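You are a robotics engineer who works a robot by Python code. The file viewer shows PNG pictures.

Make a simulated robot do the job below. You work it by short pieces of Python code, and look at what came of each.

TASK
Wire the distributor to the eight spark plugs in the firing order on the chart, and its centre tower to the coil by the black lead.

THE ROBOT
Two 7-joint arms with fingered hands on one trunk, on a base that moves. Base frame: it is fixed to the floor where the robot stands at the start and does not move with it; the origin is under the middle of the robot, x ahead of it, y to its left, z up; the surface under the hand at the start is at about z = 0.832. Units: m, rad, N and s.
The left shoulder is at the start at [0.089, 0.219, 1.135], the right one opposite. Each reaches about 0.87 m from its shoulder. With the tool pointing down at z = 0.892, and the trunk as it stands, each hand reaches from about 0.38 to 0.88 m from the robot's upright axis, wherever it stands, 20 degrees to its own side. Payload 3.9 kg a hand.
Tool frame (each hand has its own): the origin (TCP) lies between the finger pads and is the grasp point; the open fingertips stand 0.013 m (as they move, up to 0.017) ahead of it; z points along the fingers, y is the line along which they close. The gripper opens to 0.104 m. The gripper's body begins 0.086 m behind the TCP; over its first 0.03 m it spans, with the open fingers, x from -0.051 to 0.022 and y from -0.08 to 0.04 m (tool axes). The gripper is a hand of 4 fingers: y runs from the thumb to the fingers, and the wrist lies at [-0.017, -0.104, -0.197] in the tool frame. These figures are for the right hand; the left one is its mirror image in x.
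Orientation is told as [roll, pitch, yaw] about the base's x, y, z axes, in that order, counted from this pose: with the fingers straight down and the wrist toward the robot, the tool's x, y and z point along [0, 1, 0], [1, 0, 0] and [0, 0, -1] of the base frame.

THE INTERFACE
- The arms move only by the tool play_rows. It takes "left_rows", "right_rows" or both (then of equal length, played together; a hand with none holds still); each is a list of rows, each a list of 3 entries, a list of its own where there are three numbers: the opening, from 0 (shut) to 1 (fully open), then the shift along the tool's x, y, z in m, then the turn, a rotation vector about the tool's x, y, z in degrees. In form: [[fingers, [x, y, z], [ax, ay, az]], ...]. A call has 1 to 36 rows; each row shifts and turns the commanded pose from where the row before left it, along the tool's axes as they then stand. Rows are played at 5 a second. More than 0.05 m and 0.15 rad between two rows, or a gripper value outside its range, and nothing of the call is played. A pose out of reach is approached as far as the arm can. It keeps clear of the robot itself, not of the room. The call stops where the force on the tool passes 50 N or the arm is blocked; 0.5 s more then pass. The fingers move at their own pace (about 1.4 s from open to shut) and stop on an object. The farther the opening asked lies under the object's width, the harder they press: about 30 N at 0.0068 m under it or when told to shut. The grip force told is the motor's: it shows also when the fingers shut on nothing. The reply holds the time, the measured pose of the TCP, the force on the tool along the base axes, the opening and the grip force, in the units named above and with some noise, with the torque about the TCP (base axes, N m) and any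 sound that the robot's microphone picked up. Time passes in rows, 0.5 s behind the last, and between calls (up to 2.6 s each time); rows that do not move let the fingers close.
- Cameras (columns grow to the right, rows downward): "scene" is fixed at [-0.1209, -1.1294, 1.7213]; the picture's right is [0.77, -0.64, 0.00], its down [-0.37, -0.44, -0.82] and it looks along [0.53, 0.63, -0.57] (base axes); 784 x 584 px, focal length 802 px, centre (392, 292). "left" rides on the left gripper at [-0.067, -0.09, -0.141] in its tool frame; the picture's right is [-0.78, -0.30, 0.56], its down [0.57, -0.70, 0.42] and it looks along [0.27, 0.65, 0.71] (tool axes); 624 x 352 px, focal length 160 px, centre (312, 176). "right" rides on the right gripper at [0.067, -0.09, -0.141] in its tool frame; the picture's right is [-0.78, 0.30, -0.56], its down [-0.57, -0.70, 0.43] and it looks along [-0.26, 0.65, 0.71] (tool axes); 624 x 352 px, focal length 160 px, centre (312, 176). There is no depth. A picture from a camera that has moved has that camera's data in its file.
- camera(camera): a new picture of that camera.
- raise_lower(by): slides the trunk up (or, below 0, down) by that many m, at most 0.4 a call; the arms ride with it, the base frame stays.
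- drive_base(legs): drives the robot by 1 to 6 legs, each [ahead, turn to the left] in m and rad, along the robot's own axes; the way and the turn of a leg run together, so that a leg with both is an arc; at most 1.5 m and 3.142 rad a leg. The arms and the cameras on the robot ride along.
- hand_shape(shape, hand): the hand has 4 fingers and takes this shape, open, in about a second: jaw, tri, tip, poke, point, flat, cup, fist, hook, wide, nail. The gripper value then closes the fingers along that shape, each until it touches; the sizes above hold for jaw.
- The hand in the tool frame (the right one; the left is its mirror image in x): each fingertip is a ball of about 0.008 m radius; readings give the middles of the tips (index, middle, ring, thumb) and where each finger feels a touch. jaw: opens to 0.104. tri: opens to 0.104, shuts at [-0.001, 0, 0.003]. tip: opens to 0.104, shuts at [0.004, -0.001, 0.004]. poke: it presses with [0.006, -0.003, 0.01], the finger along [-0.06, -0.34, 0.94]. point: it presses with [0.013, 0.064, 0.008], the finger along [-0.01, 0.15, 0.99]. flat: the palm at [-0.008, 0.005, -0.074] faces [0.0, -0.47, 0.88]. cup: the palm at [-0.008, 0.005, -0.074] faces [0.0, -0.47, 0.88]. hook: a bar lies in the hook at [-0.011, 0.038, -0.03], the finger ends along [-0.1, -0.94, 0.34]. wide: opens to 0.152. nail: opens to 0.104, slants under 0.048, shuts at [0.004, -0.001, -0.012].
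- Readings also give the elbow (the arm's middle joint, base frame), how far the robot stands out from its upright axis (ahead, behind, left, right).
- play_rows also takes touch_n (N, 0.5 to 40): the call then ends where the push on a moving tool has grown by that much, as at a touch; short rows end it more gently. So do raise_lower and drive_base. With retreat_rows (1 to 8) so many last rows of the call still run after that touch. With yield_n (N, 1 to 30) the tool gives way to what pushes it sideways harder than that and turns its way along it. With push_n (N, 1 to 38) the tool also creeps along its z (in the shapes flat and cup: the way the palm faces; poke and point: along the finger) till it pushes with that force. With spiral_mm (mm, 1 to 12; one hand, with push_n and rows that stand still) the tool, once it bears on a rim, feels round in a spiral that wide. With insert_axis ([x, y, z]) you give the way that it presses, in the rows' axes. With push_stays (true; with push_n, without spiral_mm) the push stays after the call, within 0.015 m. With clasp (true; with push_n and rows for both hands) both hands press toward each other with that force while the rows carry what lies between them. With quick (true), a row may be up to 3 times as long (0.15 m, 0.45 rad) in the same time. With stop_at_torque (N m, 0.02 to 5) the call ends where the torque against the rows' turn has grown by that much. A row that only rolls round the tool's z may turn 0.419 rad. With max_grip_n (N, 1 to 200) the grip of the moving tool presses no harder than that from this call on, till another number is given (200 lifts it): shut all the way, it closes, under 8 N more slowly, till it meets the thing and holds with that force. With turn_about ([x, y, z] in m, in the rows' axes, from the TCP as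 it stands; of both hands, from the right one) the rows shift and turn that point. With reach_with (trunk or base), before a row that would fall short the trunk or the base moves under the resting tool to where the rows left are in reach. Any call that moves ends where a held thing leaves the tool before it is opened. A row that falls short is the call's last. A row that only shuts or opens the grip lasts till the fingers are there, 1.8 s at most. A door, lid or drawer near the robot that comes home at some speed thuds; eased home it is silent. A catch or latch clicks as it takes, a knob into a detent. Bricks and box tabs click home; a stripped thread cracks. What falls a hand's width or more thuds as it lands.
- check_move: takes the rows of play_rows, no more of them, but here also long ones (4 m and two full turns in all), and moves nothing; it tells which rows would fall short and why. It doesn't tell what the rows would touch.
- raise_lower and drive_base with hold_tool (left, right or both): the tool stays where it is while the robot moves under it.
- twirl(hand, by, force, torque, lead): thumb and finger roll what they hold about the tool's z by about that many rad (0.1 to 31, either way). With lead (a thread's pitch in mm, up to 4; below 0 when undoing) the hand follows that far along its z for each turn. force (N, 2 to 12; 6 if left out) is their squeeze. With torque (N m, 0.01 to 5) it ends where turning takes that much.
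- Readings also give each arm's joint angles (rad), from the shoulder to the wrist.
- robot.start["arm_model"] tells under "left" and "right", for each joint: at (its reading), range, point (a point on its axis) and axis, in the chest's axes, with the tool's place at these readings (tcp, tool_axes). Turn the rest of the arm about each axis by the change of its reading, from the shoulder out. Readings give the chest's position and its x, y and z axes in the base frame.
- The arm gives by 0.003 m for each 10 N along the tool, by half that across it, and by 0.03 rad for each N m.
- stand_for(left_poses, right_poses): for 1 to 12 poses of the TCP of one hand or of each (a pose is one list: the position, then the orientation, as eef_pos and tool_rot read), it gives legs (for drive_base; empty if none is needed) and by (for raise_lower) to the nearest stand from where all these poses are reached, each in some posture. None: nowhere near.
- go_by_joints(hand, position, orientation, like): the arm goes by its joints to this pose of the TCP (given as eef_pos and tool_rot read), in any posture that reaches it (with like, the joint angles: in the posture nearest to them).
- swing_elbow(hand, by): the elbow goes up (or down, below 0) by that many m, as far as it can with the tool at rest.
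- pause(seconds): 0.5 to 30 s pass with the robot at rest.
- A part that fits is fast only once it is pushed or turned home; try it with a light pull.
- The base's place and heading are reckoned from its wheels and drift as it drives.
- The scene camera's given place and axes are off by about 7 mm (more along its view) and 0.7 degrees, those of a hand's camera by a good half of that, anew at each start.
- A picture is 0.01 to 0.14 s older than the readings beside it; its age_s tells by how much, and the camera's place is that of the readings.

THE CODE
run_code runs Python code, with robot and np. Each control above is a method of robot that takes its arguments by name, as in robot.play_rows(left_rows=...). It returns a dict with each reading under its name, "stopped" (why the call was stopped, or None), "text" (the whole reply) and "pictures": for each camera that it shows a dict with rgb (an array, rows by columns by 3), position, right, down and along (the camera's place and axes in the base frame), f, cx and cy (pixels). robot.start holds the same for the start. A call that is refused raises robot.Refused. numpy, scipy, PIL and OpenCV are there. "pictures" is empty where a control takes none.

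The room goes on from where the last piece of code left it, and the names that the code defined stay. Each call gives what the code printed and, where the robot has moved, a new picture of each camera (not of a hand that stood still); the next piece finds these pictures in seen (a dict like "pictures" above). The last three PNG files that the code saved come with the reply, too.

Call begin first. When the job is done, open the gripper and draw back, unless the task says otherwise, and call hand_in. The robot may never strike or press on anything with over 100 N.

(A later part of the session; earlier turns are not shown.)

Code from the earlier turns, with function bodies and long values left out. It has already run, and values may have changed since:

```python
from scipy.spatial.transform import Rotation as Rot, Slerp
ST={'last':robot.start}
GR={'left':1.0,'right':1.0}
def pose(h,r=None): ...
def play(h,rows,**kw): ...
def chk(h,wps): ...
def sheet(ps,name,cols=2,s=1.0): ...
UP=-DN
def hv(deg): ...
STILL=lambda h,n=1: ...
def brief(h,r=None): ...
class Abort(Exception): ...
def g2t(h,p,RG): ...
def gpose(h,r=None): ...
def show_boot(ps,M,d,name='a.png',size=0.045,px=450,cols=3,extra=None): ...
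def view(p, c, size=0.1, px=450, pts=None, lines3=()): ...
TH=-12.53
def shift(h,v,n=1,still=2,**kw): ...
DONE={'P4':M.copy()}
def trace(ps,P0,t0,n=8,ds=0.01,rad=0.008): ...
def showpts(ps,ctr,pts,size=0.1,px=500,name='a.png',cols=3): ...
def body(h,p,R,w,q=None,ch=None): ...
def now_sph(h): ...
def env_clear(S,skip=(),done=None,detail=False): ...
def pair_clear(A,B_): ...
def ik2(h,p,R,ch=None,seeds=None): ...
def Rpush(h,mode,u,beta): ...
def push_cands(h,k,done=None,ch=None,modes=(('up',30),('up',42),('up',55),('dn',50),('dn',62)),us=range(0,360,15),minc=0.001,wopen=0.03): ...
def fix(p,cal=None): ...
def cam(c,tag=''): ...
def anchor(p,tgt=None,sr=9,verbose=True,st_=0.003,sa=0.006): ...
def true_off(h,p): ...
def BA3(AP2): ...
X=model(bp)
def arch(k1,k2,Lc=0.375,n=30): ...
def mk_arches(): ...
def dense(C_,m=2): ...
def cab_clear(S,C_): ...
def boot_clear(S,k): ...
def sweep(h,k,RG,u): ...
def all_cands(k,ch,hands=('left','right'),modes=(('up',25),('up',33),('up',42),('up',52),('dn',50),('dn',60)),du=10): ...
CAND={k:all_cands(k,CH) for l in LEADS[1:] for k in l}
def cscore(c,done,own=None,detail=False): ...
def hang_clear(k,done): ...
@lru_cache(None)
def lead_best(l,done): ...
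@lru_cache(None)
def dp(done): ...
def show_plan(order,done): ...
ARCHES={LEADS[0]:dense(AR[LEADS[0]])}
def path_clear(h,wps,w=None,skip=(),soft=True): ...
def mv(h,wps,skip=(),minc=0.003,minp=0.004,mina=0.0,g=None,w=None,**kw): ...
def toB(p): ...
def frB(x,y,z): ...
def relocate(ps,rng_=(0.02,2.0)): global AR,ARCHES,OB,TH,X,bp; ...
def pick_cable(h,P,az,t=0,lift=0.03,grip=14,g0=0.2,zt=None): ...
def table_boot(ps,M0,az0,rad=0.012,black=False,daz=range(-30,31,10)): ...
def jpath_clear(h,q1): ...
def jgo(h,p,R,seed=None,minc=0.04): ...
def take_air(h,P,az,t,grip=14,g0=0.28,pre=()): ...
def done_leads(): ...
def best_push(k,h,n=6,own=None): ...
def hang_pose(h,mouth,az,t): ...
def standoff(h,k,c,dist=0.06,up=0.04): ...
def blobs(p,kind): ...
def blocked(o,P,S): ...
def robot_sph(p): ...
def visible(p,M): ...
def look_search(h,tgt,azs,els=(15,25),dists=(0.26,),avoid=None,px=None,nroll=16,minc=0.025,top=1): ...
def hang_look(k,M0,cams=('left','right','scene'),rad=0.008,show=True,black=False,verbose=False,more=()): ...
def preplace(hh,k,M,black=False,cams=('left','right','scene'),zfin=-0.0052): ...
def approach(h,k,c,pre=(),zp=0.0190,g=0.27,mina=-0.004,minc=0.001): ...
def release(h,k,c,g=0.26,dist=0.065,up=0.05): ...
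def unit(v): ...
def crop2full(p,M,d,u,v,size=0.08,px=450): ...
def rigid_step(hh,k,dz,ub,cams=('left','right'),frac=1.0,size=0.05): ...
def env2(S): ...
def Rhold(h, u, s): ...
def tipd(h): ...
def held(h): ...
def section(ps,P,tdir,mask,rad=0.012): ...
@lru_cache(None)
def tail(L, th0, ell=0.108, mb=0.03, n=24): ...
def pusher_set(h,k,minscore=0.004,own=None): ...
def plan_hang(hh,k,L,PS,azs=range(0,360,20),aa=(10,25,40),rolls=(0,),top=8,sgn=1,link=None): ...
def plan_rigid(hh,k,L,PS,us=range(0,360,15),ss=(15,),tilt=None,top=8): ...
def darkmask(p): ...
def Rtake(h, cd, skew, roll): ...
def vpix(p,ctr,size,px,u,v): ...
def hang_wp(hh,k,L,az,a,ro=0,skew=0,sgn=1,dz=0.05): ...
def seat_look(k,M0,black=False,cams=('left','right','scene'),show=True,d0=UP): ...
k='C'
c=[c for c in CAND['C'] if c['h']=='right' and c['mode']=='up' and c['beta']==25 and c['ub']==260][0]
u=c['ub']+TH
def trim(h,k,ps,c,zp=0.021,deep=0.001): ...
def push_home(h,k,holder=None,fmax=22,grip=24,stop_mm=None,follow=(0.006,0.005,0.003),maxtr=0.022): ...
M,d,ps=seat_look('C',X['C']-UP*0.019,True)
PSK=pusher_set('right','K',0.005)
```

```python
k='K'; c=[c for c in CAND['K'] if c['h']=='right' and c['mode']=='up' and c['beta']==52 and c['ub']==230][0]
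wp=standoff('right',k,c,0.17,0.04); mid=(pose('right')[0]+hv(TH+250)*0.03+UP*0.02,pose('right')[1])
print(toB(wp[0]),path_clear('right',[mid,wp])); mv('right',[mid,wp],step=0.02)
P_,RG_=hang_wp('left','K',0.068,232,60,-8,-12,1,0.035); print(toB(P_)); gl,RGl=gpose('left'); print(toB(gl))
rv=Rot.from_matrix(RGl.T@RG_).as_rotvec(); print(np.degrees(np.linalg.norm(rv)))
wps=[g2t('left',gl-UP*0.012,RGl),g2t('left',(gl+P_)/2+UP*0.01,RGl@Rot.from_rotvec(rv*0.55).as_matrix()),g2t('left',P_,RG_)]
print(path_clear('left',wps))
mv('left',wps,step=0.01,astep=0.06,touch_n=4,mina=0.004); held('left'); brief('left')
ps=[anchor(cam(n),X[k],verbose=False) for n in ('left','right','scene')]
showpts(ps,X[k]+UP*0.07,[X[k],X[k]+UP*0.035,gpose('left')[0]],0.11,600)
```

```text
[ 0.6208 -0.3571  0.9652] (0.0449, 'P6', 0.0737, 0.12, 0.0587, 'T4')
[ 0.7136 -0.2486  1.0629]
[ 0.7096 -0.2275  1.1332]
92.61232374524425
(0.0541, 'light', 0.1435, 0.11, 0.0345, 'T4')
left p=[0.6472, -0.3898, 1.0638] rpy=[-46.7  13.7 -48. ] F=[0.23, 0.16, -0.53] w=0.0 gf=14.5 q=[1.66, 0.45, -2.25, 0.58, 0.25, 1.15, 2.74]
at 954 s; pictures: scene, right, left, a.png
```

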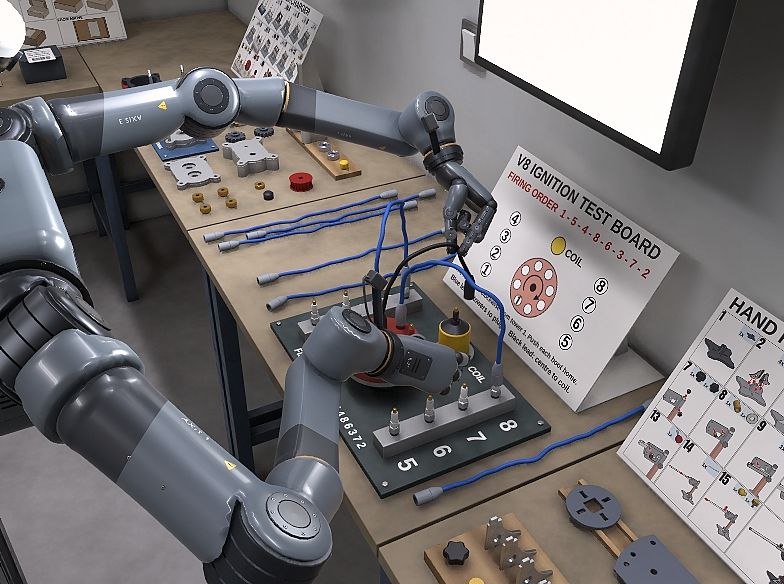

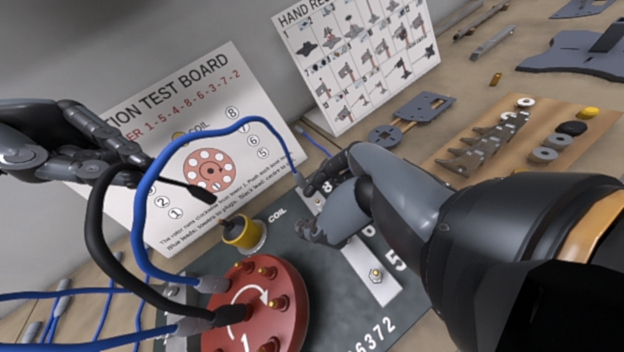

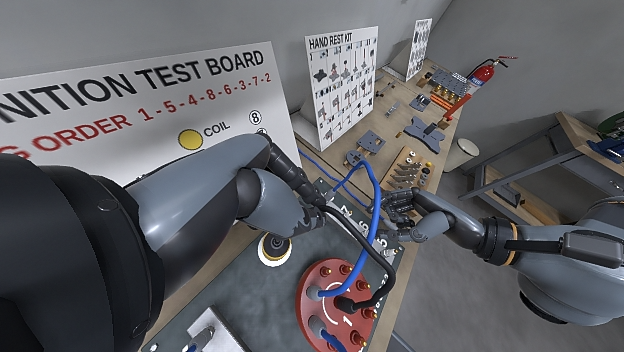

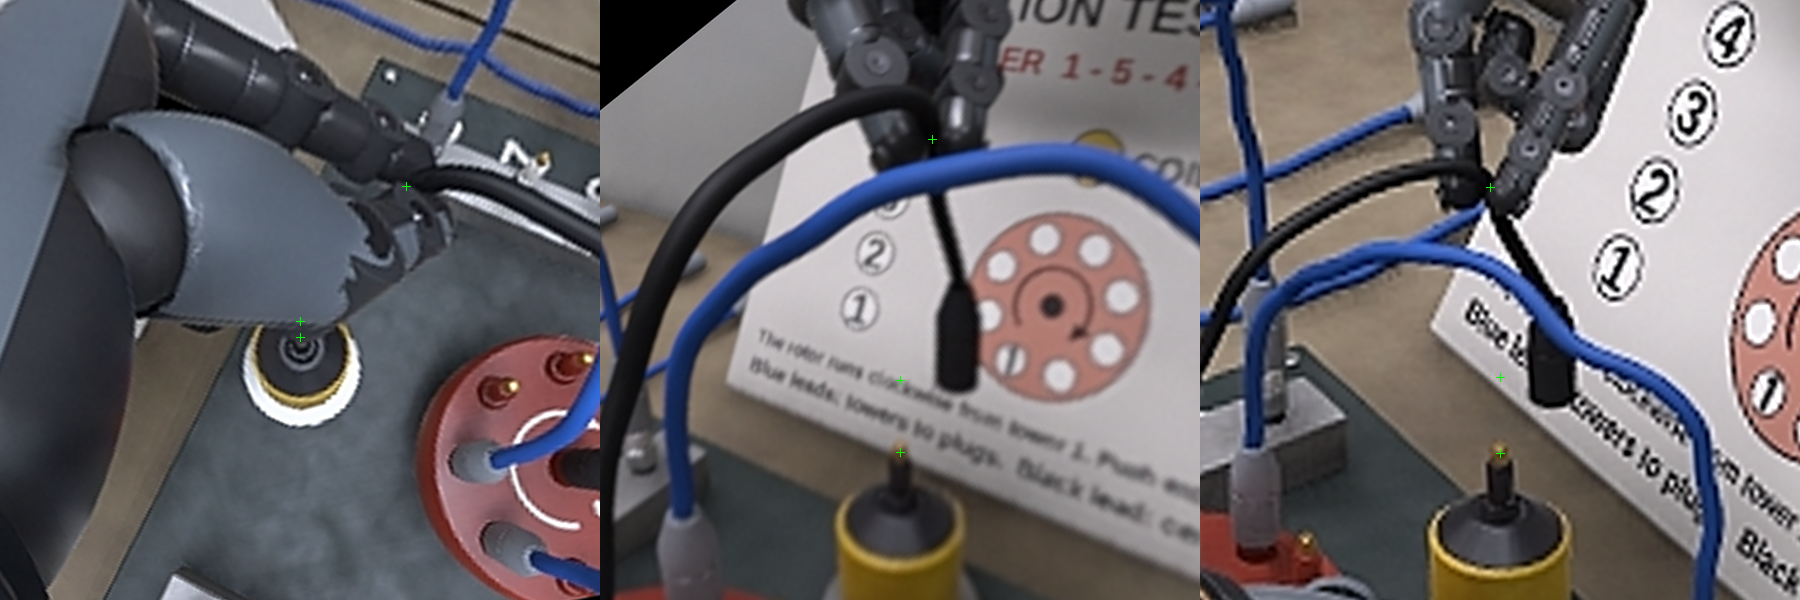

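```python
blk=np.vstack([dense(arch('C','K',0.30)),X['K']+UP*np.arange(0.02,0.14,0.01)[:,None]])
back=(pose('right')[0]+hv(TH+270)*0.10+UP*0.03,pose('right')[1]); mv('right',[back],step=0.025)
pr,Rr=look_search('right',X['K']+UP*0.015,(275,285,295),els=(12,20,30),dists=(0.26,0.32,0.38),avoid=blk,minc=0.02)
print(toB(pr),path_clear('right',[(pr,Rr)]))
mv('right',[(pr,Rr)],step=0.025,minc=0.012,mina=0.01)
M,ps=hang_look('K',X['K']+UP*0.035+hv(TH-20)*0.02,cams=('right','scene'),rad=0.02,black=True,verbose=True,more=[ps[1]])
```

```text
[(275, 30, np.float64(0.0), 0.6), (275, 30, np.float64(0.0), 0.46), (275, 30, np.float64(0.0), 0.48), (275, 30, np.float64(0.0), 0.37), (275, 30, np.float64(0.0), 0.35)]
[ 0.6977 -0.4314  0.9368] (0.028, 'rightstuff', 0.189, 0.33, 0.04, 'T4')
right anchor mm [-0.1  1.   0.1] deg [-0.06 -0.09 -0.04] n 12 rms 0.3
scene anchor mm [ 0.1  0.1 -0.2] deg [-0.04  0.13 -0.02] n 7 rms 0.2
using ['right', 'scene', 'right'] hang [ 0.6728 -0.3947  0.9611] [-0.0029 -0.0022  1.    ] [0.94, 0.93, 1.14] [1.0, 0.93, 1.14]
  rel mm [  5.2 -21.2  34.9]
at 959 s; pictures: scene, right, a.png
```

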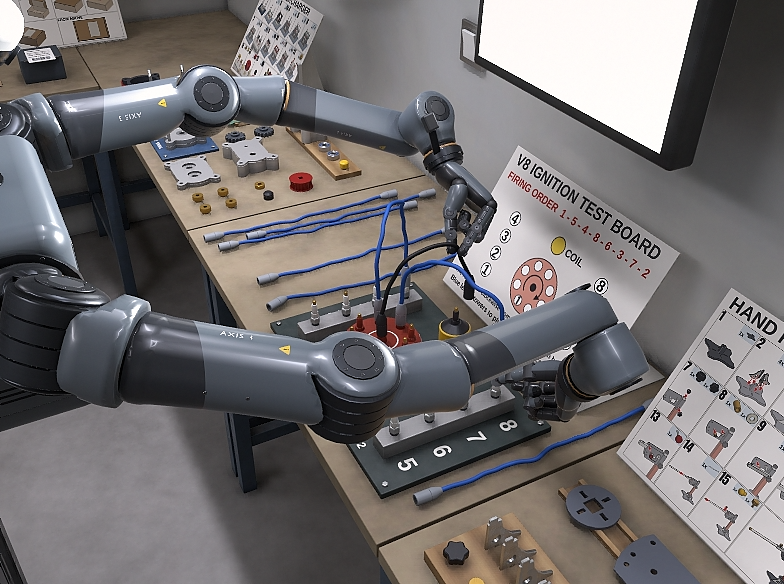

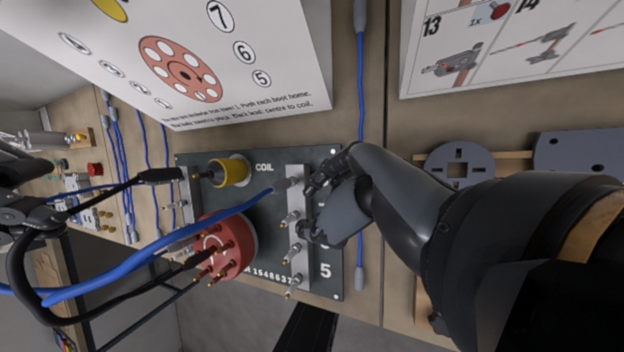

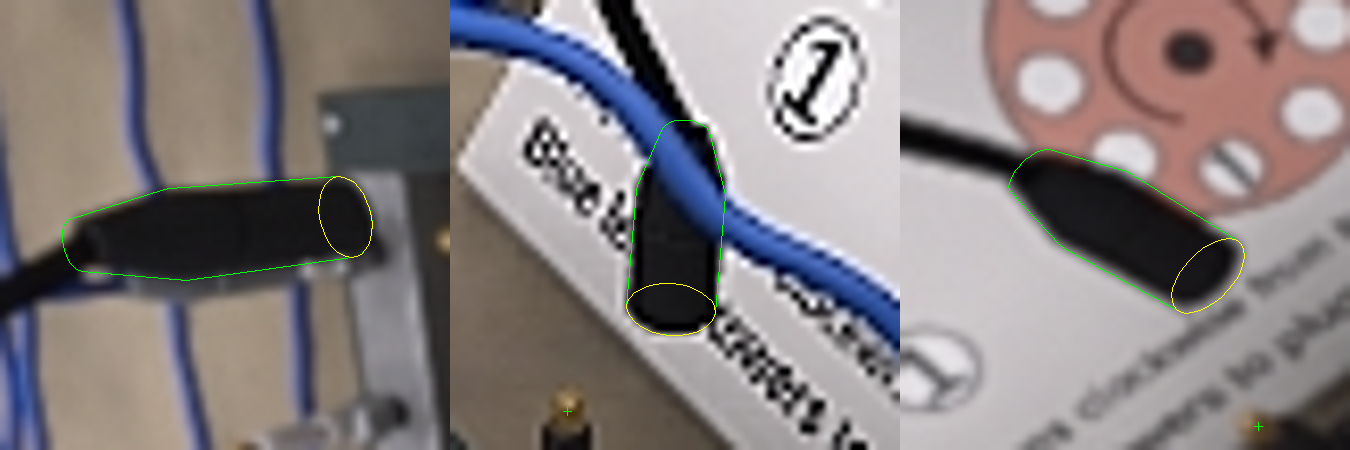

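```python
dv=X[k]+UP*0.02-M; p,R=pose('left'); print(path_clear('left',[(p+dv,R),(p+dv-UP*0.035,R)]))
mv('left',[(p+dv,R)],step=0.004,mina=0.002); play('left',STILL('left',5))
M,ps=hang_look('K',X['K']+UP*0.02,cams=('right','scene'),rad=0.008,black=True)
```

```text
(0.0657, 'light', 0.185, 0.28, 0.0286, 'T3')
using ['right', 'scene'] hang [ 0.6664 -0.372   0.9455] [-0.0007  0.0001  1.    ] [0.99, 1.21] [0.99, 1.21]
  rel mm [-1.1  1.5 19.3]
at 963 s; pictures: scene, left, a.png
```

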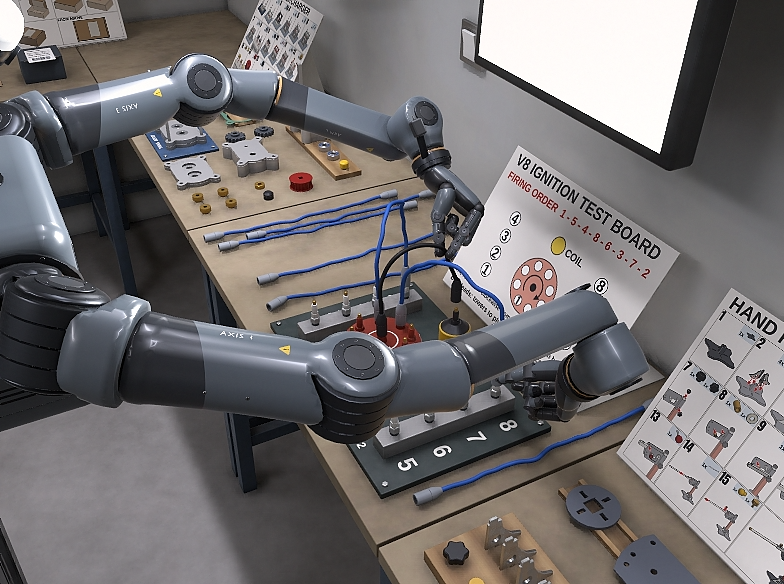

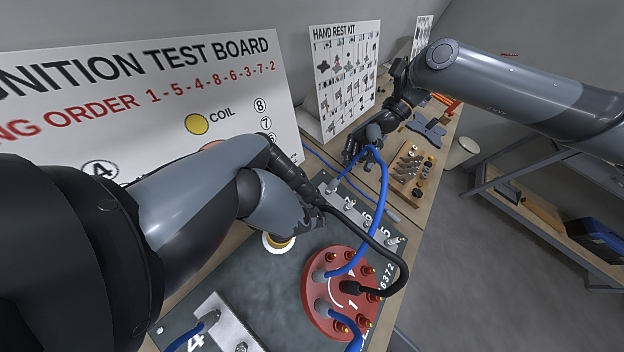

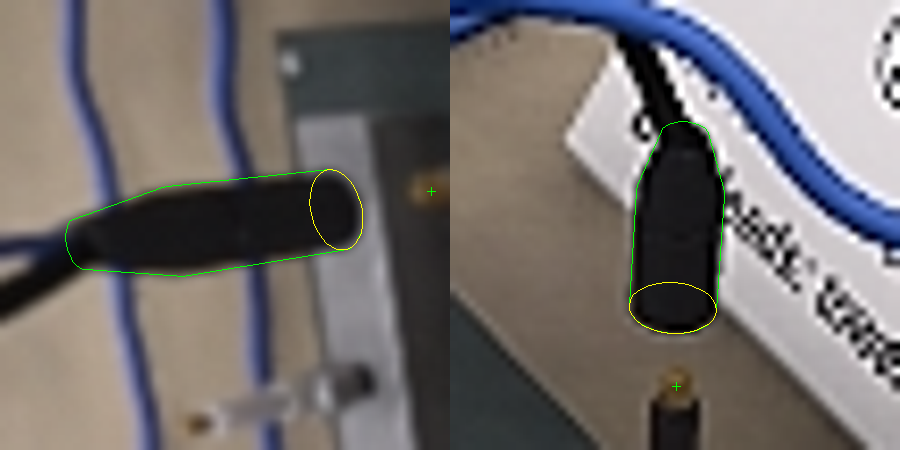

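```python
M=preplace('left','K',M,black=True,cams=('right','scene')); held('left'); brief('left')
M,d,ps=seat_look('K',X['K']-UP*0.005,True,cams=('right','scene'),show=False)
sheet(show_boot(ps,M,d,None,extra=[X[k]])+[view(p,X['K']+UP*0.08-hv(TH)*0.06,0.11) for p in ps],'b.png',4)
```

```text
using ['right', 'scene'] hang [ 0.6667 -0.374   0.9354] [-0.0031 -0.0007  1.    ] [0.96, 1.12] [0.96, 1.12]
  rel mm [-0.8 -0.5  9.2]
using ['right', 'scene'] hang [ 0.6665 -0.3726  0.9238] [ 0.1416 -0.0009  0.9899] [0.78, 1.01] [0.79, 1.01]
  rel mm [-1.   1.  -2.5]
left p=[0.643, -0.3716, 1.0252] rpy=[-46.6  13.8 -48. ] F=[0.49, 0.2, 0.15] w=0.0 gf=14.1 q=[1.6, 0.5, -2.22, 0.67, 0.22, 1.08, 2.67] 
mouth rel [-0.8  1.7 -2.8] top rel [ 4.9  0.7 38.8] [0.93, 1.1] ['right', 'scene']
at 967 s; pictures: scene, left, a.png, b.png
```

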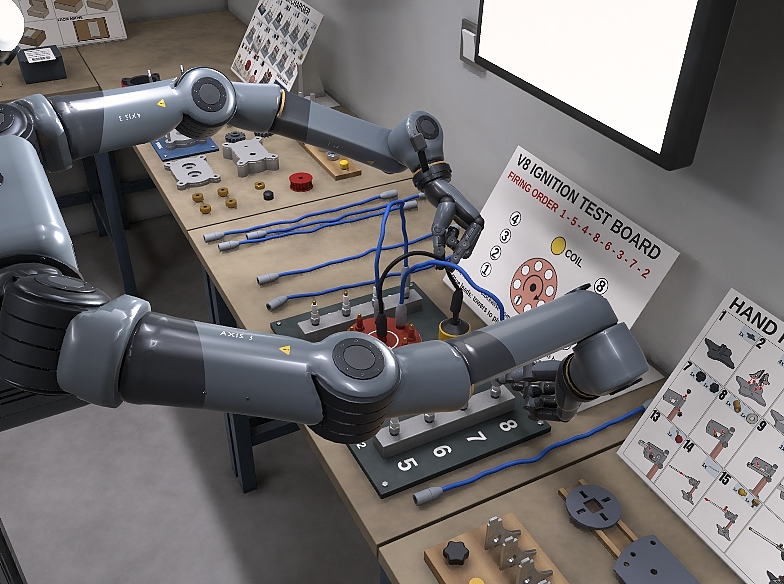

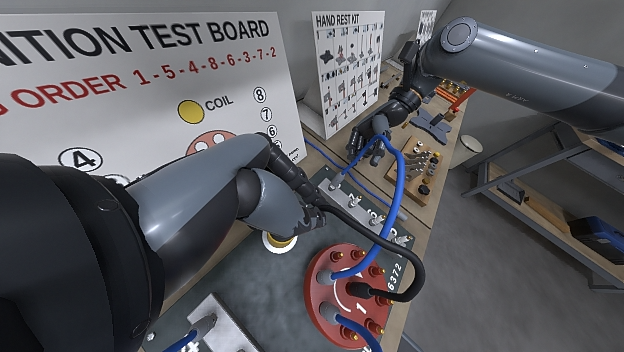

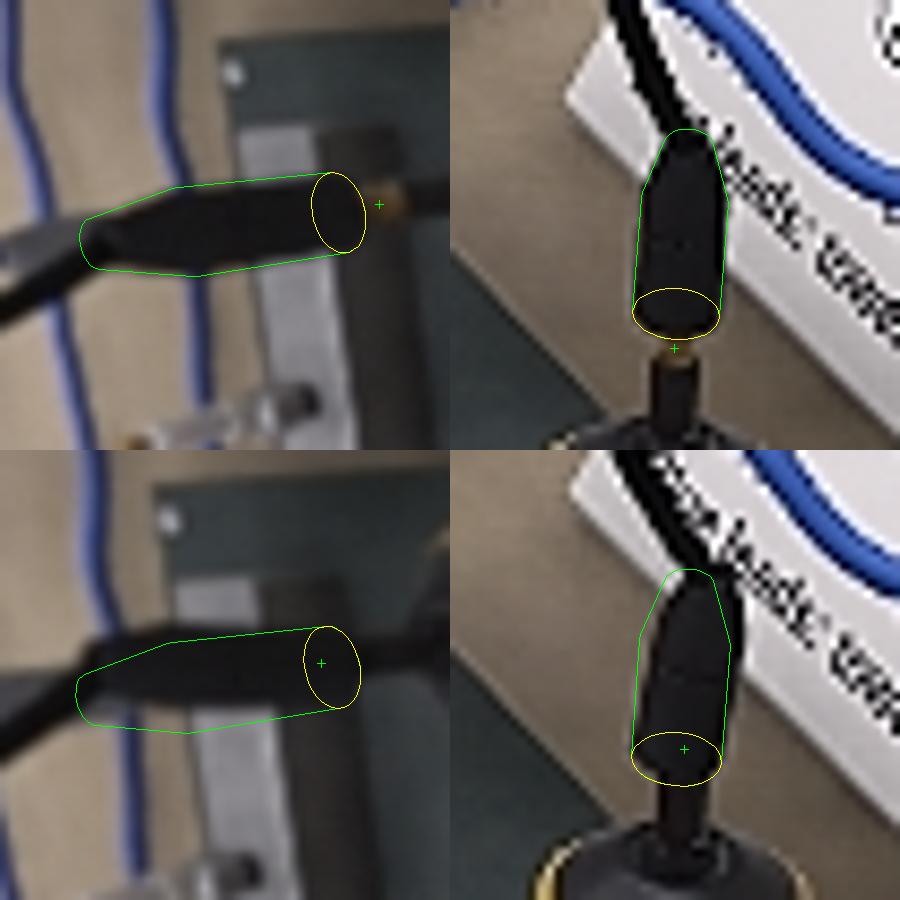

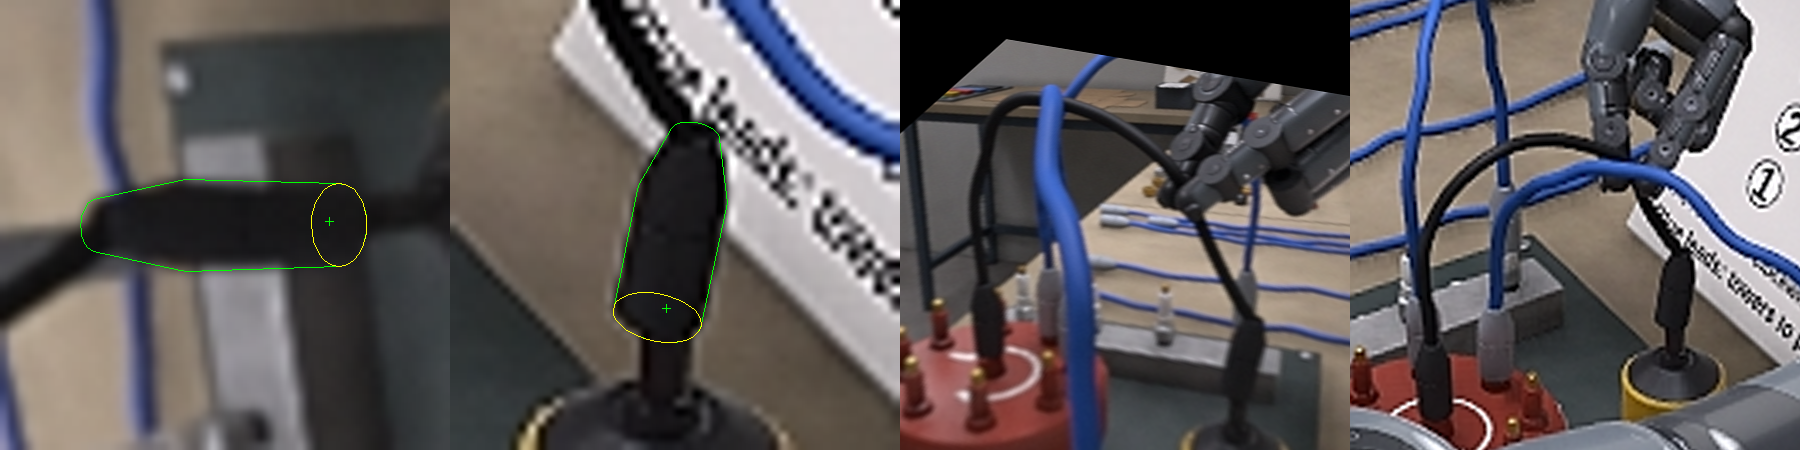

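```python
def reseat(hh,k,M,black=False,cams=('left','right','scene'),bias=(0,0)):
    shift(hh,UP*0.005,3,7)
    M,ps=hang_look(k,X[k]+UP*0.0005,rad=0.005,black=black,show=False,cams=cams)
    dv=X[k]-M; shift(hh,[dv[0]+bias[0],dv[1]+bias[1],0],2,6); shift(hh,[0,0,-(M[2]-X[k][2])-0.005],5,5)
    return seat_look(k,X[k]-UP*0.005,black,cams=cams)
M,d,ps=reseat('left','K',M,True,('right','scene'),(0,-0.0005))
```

```text
using ['right', 'scene'] hang [ 0.6668 -0.3729  0.9242] [0.0036 0.0011 1.    ] [0.88, 1.07] [0.9, 1.1]
  rel mm [-0.8  0.7 -2. ]
mouth rel [-0.5 -0.3 -4.4] top rel [-0.8  0.1 37.6] [0.88, 1.12] ['right', 'scene']
at 973 s; pictures: scene, a.png
```

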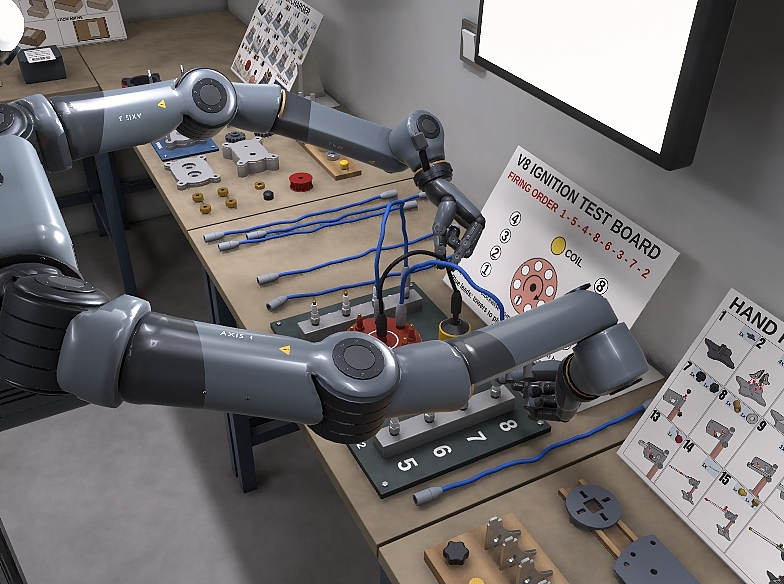

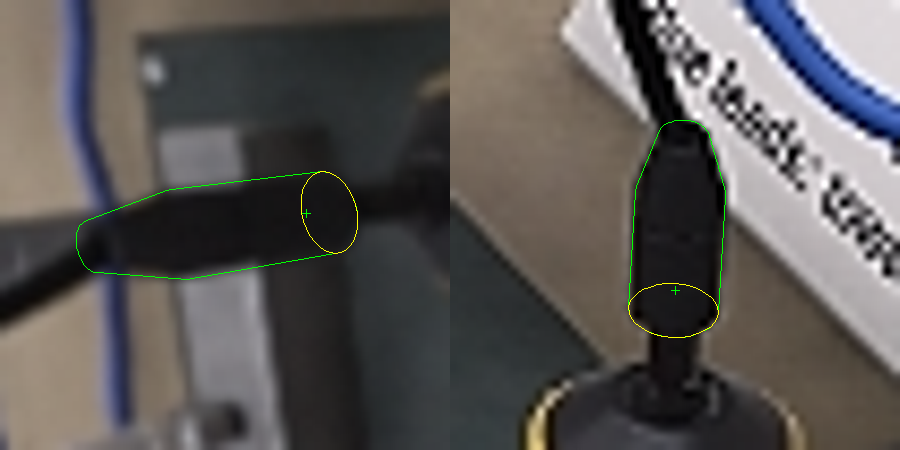

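```python
lf=anchor(cam('left'),verbose=False); V=[ps[0],ps[1],lf]
TA,sa=trace(V,X['T4']+UP*0.0235,UP,n=37,rad=0.007); print(sa)
showpts(V,X['K']+UP*0.07+frB(-0.05,-0.06,0)-frB(0,0,0),TA,0.14,600)
print(toB(TA[-1])-toB(X['P8']))
```

```text
[0.95, 0.94, 0.93, 0.94, 0.94, 0.93, 0.94, 0.95, 0.94, 0.87, 0.97, 0.98, 0.97, 0.97, 0.96, 0.94, 0.94, 0.94, 0.9, 0.86, 0.87, 0.91, 0.92, 0.93, 0.94, 0.87, 0.87, 0.81, 0.73, 0.59, 0.59, 0.63, 0.59, 0.54, 0.57, 0.6, 0.62]
[-0.0038  0.0007  0.0416]
at 973 s; pictures: a.png
```

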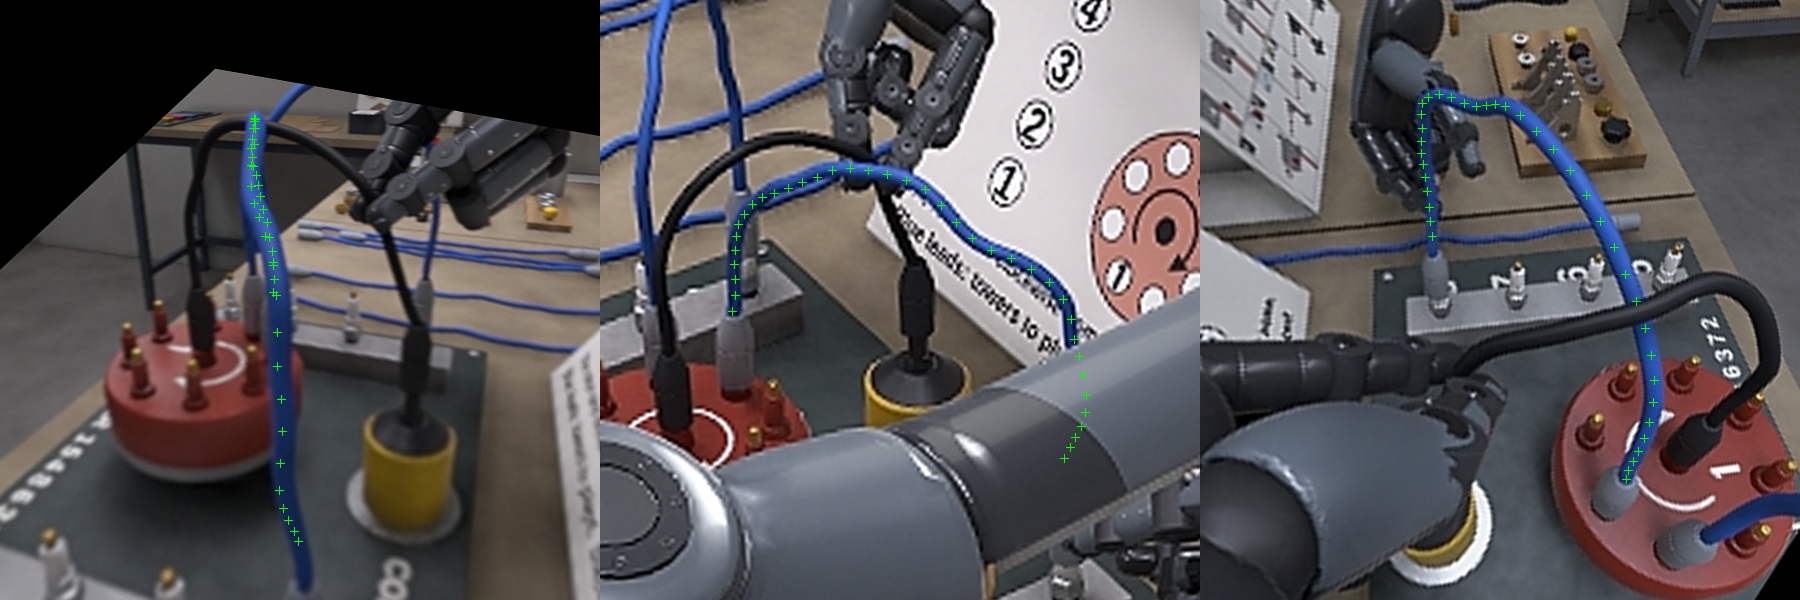

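```python
ARCHES[('T4','P8')]=dense(np.vstack([TA,X['P8']+UP*0.03]))
gl=gpose('left')[0]
TB,sb=trace([ps[1],ps[0]],X['C']+UP*0.0235,UP,n=20,rad=0.006,mask=darkmask); print(sb,toB(TB[-1]),toB(gl))
ARCHES[('C','K')]=dense(TB)
SL=now_sph('left'); res=[]
for s,c,S,ac,ec in pusher_set('right','K',-0.004):
    res.append((min(s,pair_clear(S,SL)*0.5),c,ac,ec,pair_clear(S,SL)))
res.sort(key=lambda x:-x[0])
for s,c,ac,ec,pc in res[:8]: print(c['beta'],c['ub'],round(c['mg'],2),'ar',round(ac*1e3),'env',round(ec*1e3),'pair',round(pc*1e3))
```

```text
[0.96, 0.86, 0.87, 0.85, 0.88, 0.87, 0.87, 0.88, 0.89, 0.79, 0.75, 0.67, 0.37, 0.32, 0.32, 0.36, 0.39, 0.54, 0.5, 0.51] [ 0.684  -0.2768  1.0581] [ 0.7063 -0.2315  1.0255]
52 240 0.56 ar 1 env 21 pair 20
52 230 0.48 ar 0 env 21 pair 18
52 250 0.65 ar -2 env 21 pair 23
42 310 0.7 ar -4 env 21 pair 24
33 310 0.8 ar -4 env 21 pair 10
33 320 0.57 ar 14 env 21 pair 9
52 220 0.4 ar -6 env 18 pair 16
42 240 0.57 ar -10 env 21 pair 8
at 973 s; pictures: none, as the robot has not moved
```

```python
ARCHES[('C','K')]=dense(np.vstack([TB[:12],np.linspace(TB[11],gl,10)[1:]+UP*0.012*np.sin(np.linspace(0,np.pi,10)[1:])[:,None]]))
def cand(k,h,beta,ub): return [c for c in CAND[k] if c['h']==h and c['mode']=='up' and c['beta']==beta and c['ub']==ub][0]
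for b,ub in ((33,320),(42,310),(52,240),(52,250)):
    c=cand('K','right',b,ub); u=ub+TH; RG=Rpush('right','up',u,b)
    w=[standoff('right','K',c,0.12,0.04),standoff('right','K',c,0.06,0.045),g2t('right',X[k]+hv(u)*0.028+UP*0.029,RG),g2t('right',X[k]+UP*0.022,RG)]
    print(b,ub,chk('right',w[1:]).split('\n')[0][:150])
    for p,R in w:
        mg,q=ik2('right',p,R,None,[c['q']]); S=body('right',p,R,0.028,q); print('   ',round(mg,2),env_clear(S,('K',)),round(pair_clear(S,SL),3),{l[0]:round(cab_clear(S,C_),3) for l,C_ in ARCHES.items()})
```

```text
33 320 right hand would fall short: row 1, 2 (row 1: the arm is stretched; short by 0.104 m and 0.646 rad; another posture of the arm reaches the last pose; 
    -0.08 (np.float64(0.02163538838929275), 'chart') 0.104 {'T3': np.float64(0.228), 'T4': np.float64(0.074), 'C': np.float64(0.132)}
    -0.03 (np.float64(0.06418521973769699), 'chart') 0.052 {'T3': np.float64(0.168), 'T4': np.float64(0.063), 'C': np.float64(0.075)}
    -0.01 (np.float64(0.04644508590450273), 'coil') 0.032 {'T3': np.float64(0.136), 'T4': np.float64(0.044), 'C': np.float64(0.053)}
    0.67 (np.float64(0.03851729016569356), 'coil') 0.008 {'T3': np.float64(0.109), 'T4': np.float64(0.025), 'C': np.float64(0.031)}
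42 310 right hand would fall short: row 1 (row 1: the arm is stretched; short by 0.052 m and 0.279 rad; another posture of the arm reaches the last pose; wit
    -0.06 (np.float64(0.03104351190108462), 'chart') 0.107 {'T3': np.float64(0.221), 'T4': np.float64(0.069), 'C': np.float64(0.128)}
    -0.02 (np.float64(0.06713998246322526), 'chart') 0.056 {'T3': np.float64(0.163), 'T4': np.float64(0.054), 'C': np.float64(0.073)}
    0.48 (np.float64(0.0462813870847118), 'coil') 0.04 {'T3': np.float64(0.132), 'T4': np.float64(0.027), 'C': np.float64(0.055)}
    0.76 (np.float64(0.038380272667318534), 'coil') 0.023 {'T3': np.float64(0.105), 'T4': np.float64(0.007), 'C': np.float64(0.036)}
52 240 every row is in reach
    0.57 (np.float64(0.03684757105007054), 'P7') 0.092 {'T3': np.float64(0.129), 'T4': np.float64(0.01), 'C': np.float64(0.095)}
    0.67 (np.float64(0.04249509525801011), 'P8') 0.044 {'T3': np.float64(0.094), 'T4': np.float64(0.006), 'C': np.float64(0.05)}
    0.62 (np.float64(0.03985478996155548), 'P8') 0.033 {'T3': np.float64(0.079), 'T4': np.float64(0.012), 'C': np.float64(0.039)}
    0.58 (np.float64(0.03568792248478699), 'T4') 0.018 {'T3': np.float64(0.071), 'T4': np.float64(0.016), 'C': np.float64(0.025)}
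52 250 every row is in reach
    0.65 (np.float64(0.029671726872095187), 'P8') 0.094 {'T3': np.float64(0.146), 'T4': np.float64(-0.012), 'C': np.float64(0.103)}
    0.75 (np.float64(0.030755629974669626), 'P8') 0.045 {'T3': np.float64(0.107), 'T4': np.float64(-0.009), 'C': np.float64(0.052)}
    0.73 (np.float64(0.030900748401965536), 'P8') 0.035 {'T3': np.float64(0.091), 'T4': np.float64(-0.001), 'C': np.float64(0.041)}
    0.68 (np.float64(0.03826756289824824), 'coil') 0.021 {'T3': np.float64(0.078), 'T4': np.float64(0.006), 'C': np.float64(0.026)}
at 973 s; pictures: scene
```

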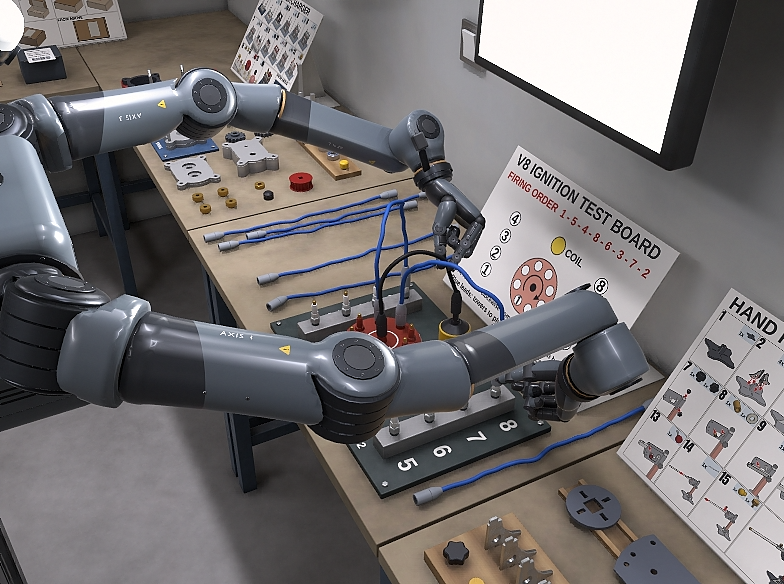

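```python
for b,ub in ((25,30),(25,40),(33,40),(42,50)):
    c=cand('K','left',b,ub); u=ub+TH; RG=Rpush('left','up',u,b)
    w=[standoff('left','K',c,0.05,0.08),standoff('left','K',c,0.04,0.03),g2t('left',X[k]+hv(u)*0.025+UP*0.02,RG),g2t('left',X[k]+UP*0.01,RG)]
    print(b,ub,[(round(ik2('left',p,R,None,[c['q']])[0],2),round(cab_clear(body('left',p,R,0.028,ik2('left',p,R,None,[c['q']])[1]),ARCHES[('T3','P4')]),3)) for p,R in w])
c=cand('K','right',52,240)
pn,Rn=pose('right'); pre=[(pn+hv(TH+240)*0.06+UP*0.03,Rn),standoff('right',k,c,0.2,0.05),standoff('right',k,c,0.12,0.035)]
print(path_clear('right',pre))
ps=approach('right',k,c,pre=pre,zp=0.0225,mina=0.0)
```

```text
25 30 [(np.float64(-0.03), np.float64(0.077)), (np.float64(-0.03), np.float64(0.037)), (np.float64(-0.02), np.float64(0.028)), (np.float64(0.38), np.float64(0.018))]
25 40 [(np.float64(0.33), np.float64(0.063)), (np.float64(0.33), np.float64(0.037)), (np.float64(0.64), np.float64(0.022)), (np.float64(0.78), np.float64(0.001))]
33 40 [(np.float64(-0.03), np.float64(0.064)), (np.float64(-0.03), np.float64(0.035)), (np.float64(-0.02), np.float64(0.023)), (np.float64(0.54), np.float64(0.008))]
42 50 [(np.float64(-0.01), np.float64(0.049)), (np.float64(-0.01), np.float64(0.033)), (np.float64(0.32), np.float64(0.017)), (np.float64(0.68), np.float64(-0.006))]
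(0.0243, 'rightstuff', 0.0949, 0.37, 0.0086, 'T4')
right anchor mm [ 1.   1.5 -0.4] deg [ 0.09 -0.03  0.11] n 3 rms 0.2
pinch rel [-0.2  1.3 22.2] [ 0.9  2.8 21.8] None
at 985 s; pictures: scene, right, a.png
```

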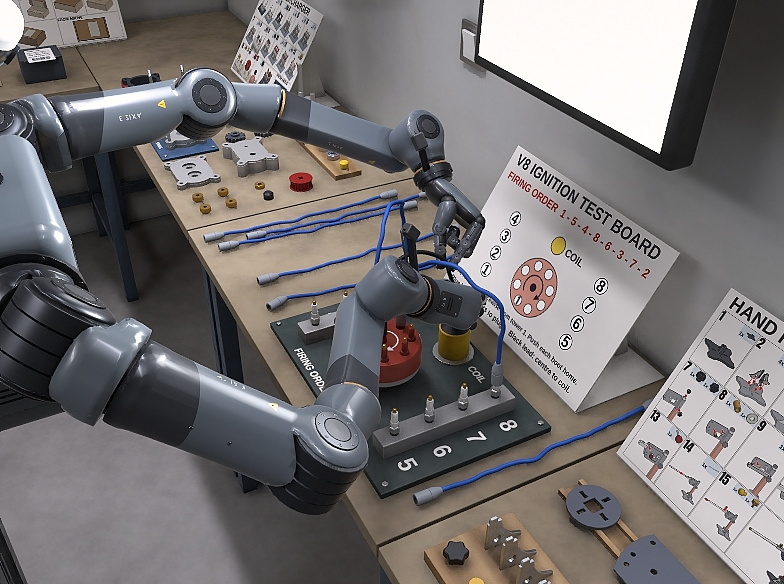

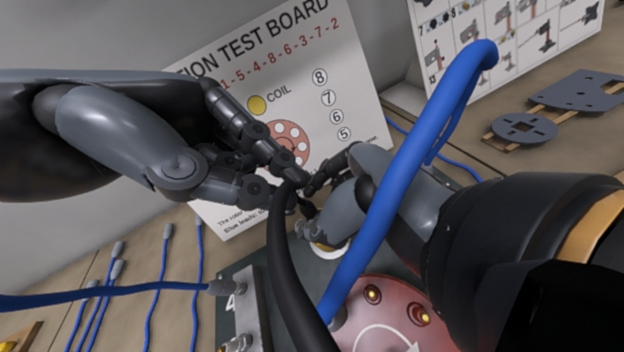

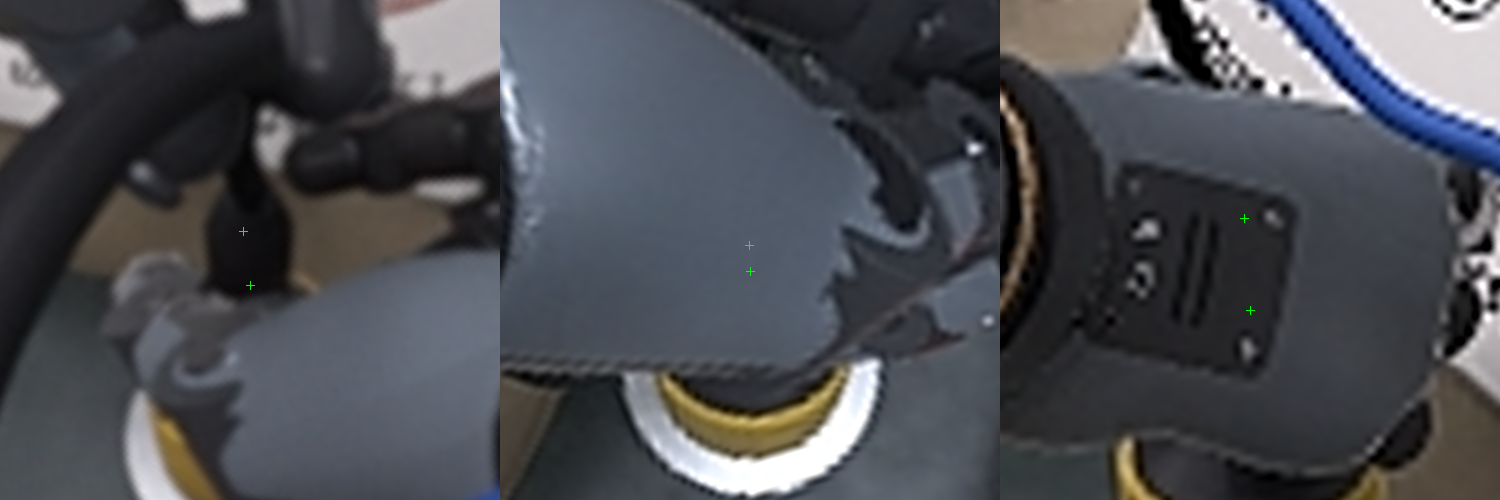

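```python
trim('right',k,ps,c,0.0225,0.0008)
sn=push_home('right',k,'left',stop_mm=8,follow=(0.004,0.004)); held('left')
release('right',k,c,dist=0.075,up=0.03)
M,d,ps=seat_look('K',X['K']-UP*0.012,True,cams=('right','scene'))
```

```text
trim [ 0.2 -1.5  0.5]
closed 0.0117 [[0.006, 0.0071, 0.003], None, None, [-0.0004, -0.0091, 0.0007]] [-0.45, 0.88, 0.61]
3.5mm/1N(-1,2)w11.7, 4.6mm/3N(-1,1)w11.7, 7.8mm/3N(-0,1)w11.8, 8.0mm/4N(-0,0)w11.8, 8.3mm/5N(-0,0)w11.7
F [-0.23  0.08  5.29] drift [-2.1  0.2 -8.3] touch [[0.0058, 0.0069, 0.0036], None, None, [0.001, -0.0089, 0.0009]]
snap False unloaded [ 0.45 -0.55 -0.09]
mouth rel [  0.    1.5 -11.5] top rel [-3.3 -1.8 30.2] [0.88] ['right']
at 1005 s; pictures: scene, right, left, a.png
```

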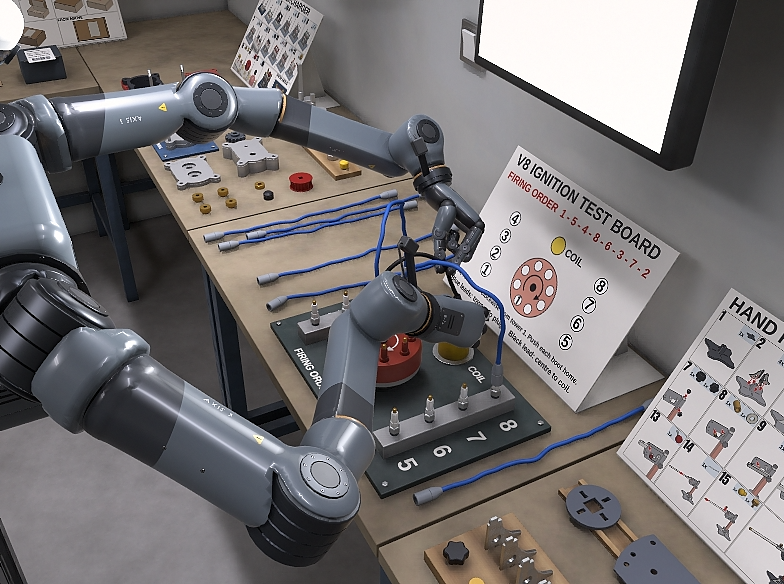

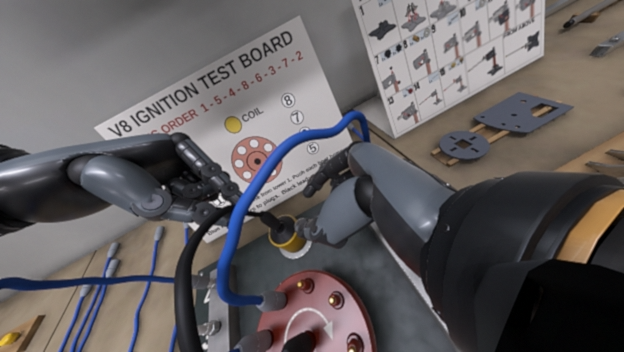

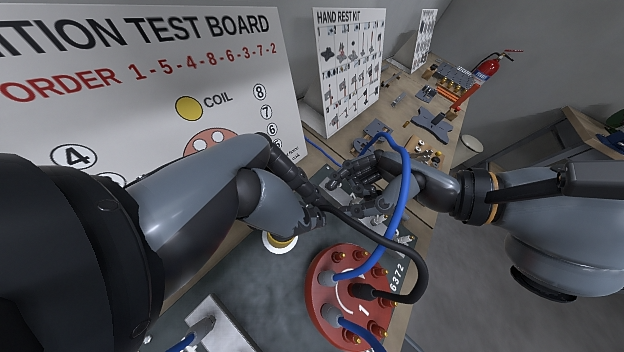

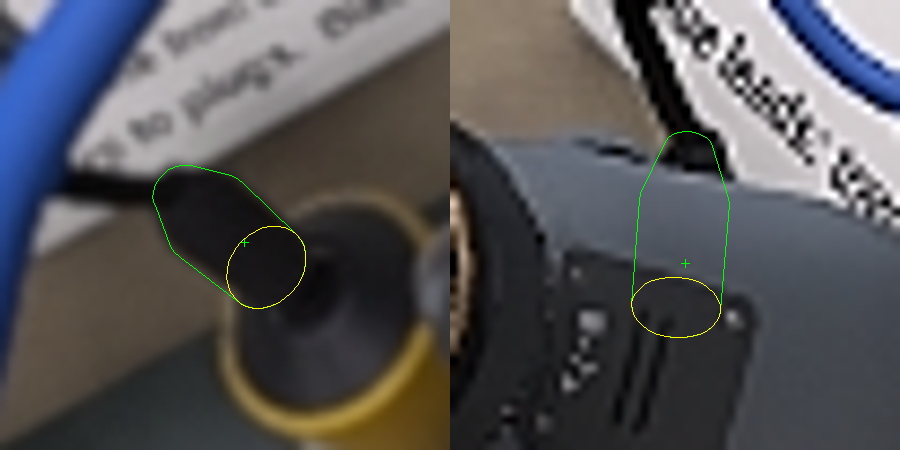

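```python
mv('right',[standoff('right',k,c,0.13,0.035),standoff('right',k,c,0.21,0.06)],step=0.012,mina=-0.002,touch_n=5)
GR['left']=0.28; play('left',STILL('left',3))
gl,RGl=gpose('left'); z=RGl[:,2]; DONE['K']=None
A_=ARCHES.pop(('C','K'))
wps=[g2t('left',gl-z*0.035,RGl),g2t('left',gl-z*0.04+UP*0.06+hv(TH+135)*0.02,RGl),g2t('left',gl+UP*0.14+hv(TH+160)*0.12,RGl)]
print(path_clear('left',wps,w=0.03)); mv('left',wps,step=0.012,touch_n=5)
M,d,ps=seat_look('K',X['K']-UP*0.012,True,show=False); DONE['K']=M
sheet(show_boot(ps,M,d,None,extra=[X[k]])+[view(p,X['K']+UP*0.08-hv(TH)*0.06,0.14) for p in ps],'a.png',3)
```

```text
(0.0382, 'light', 0.1849, 0.05, 0.0403, 'T3')
mouth rel [  3.4   2.8 -13.9] top rel [ 0.8  0.2 27.9] [0.97, 1.09] ['right', 'scene']
at 1023 s; pictures: scene, right, left, a.png
```

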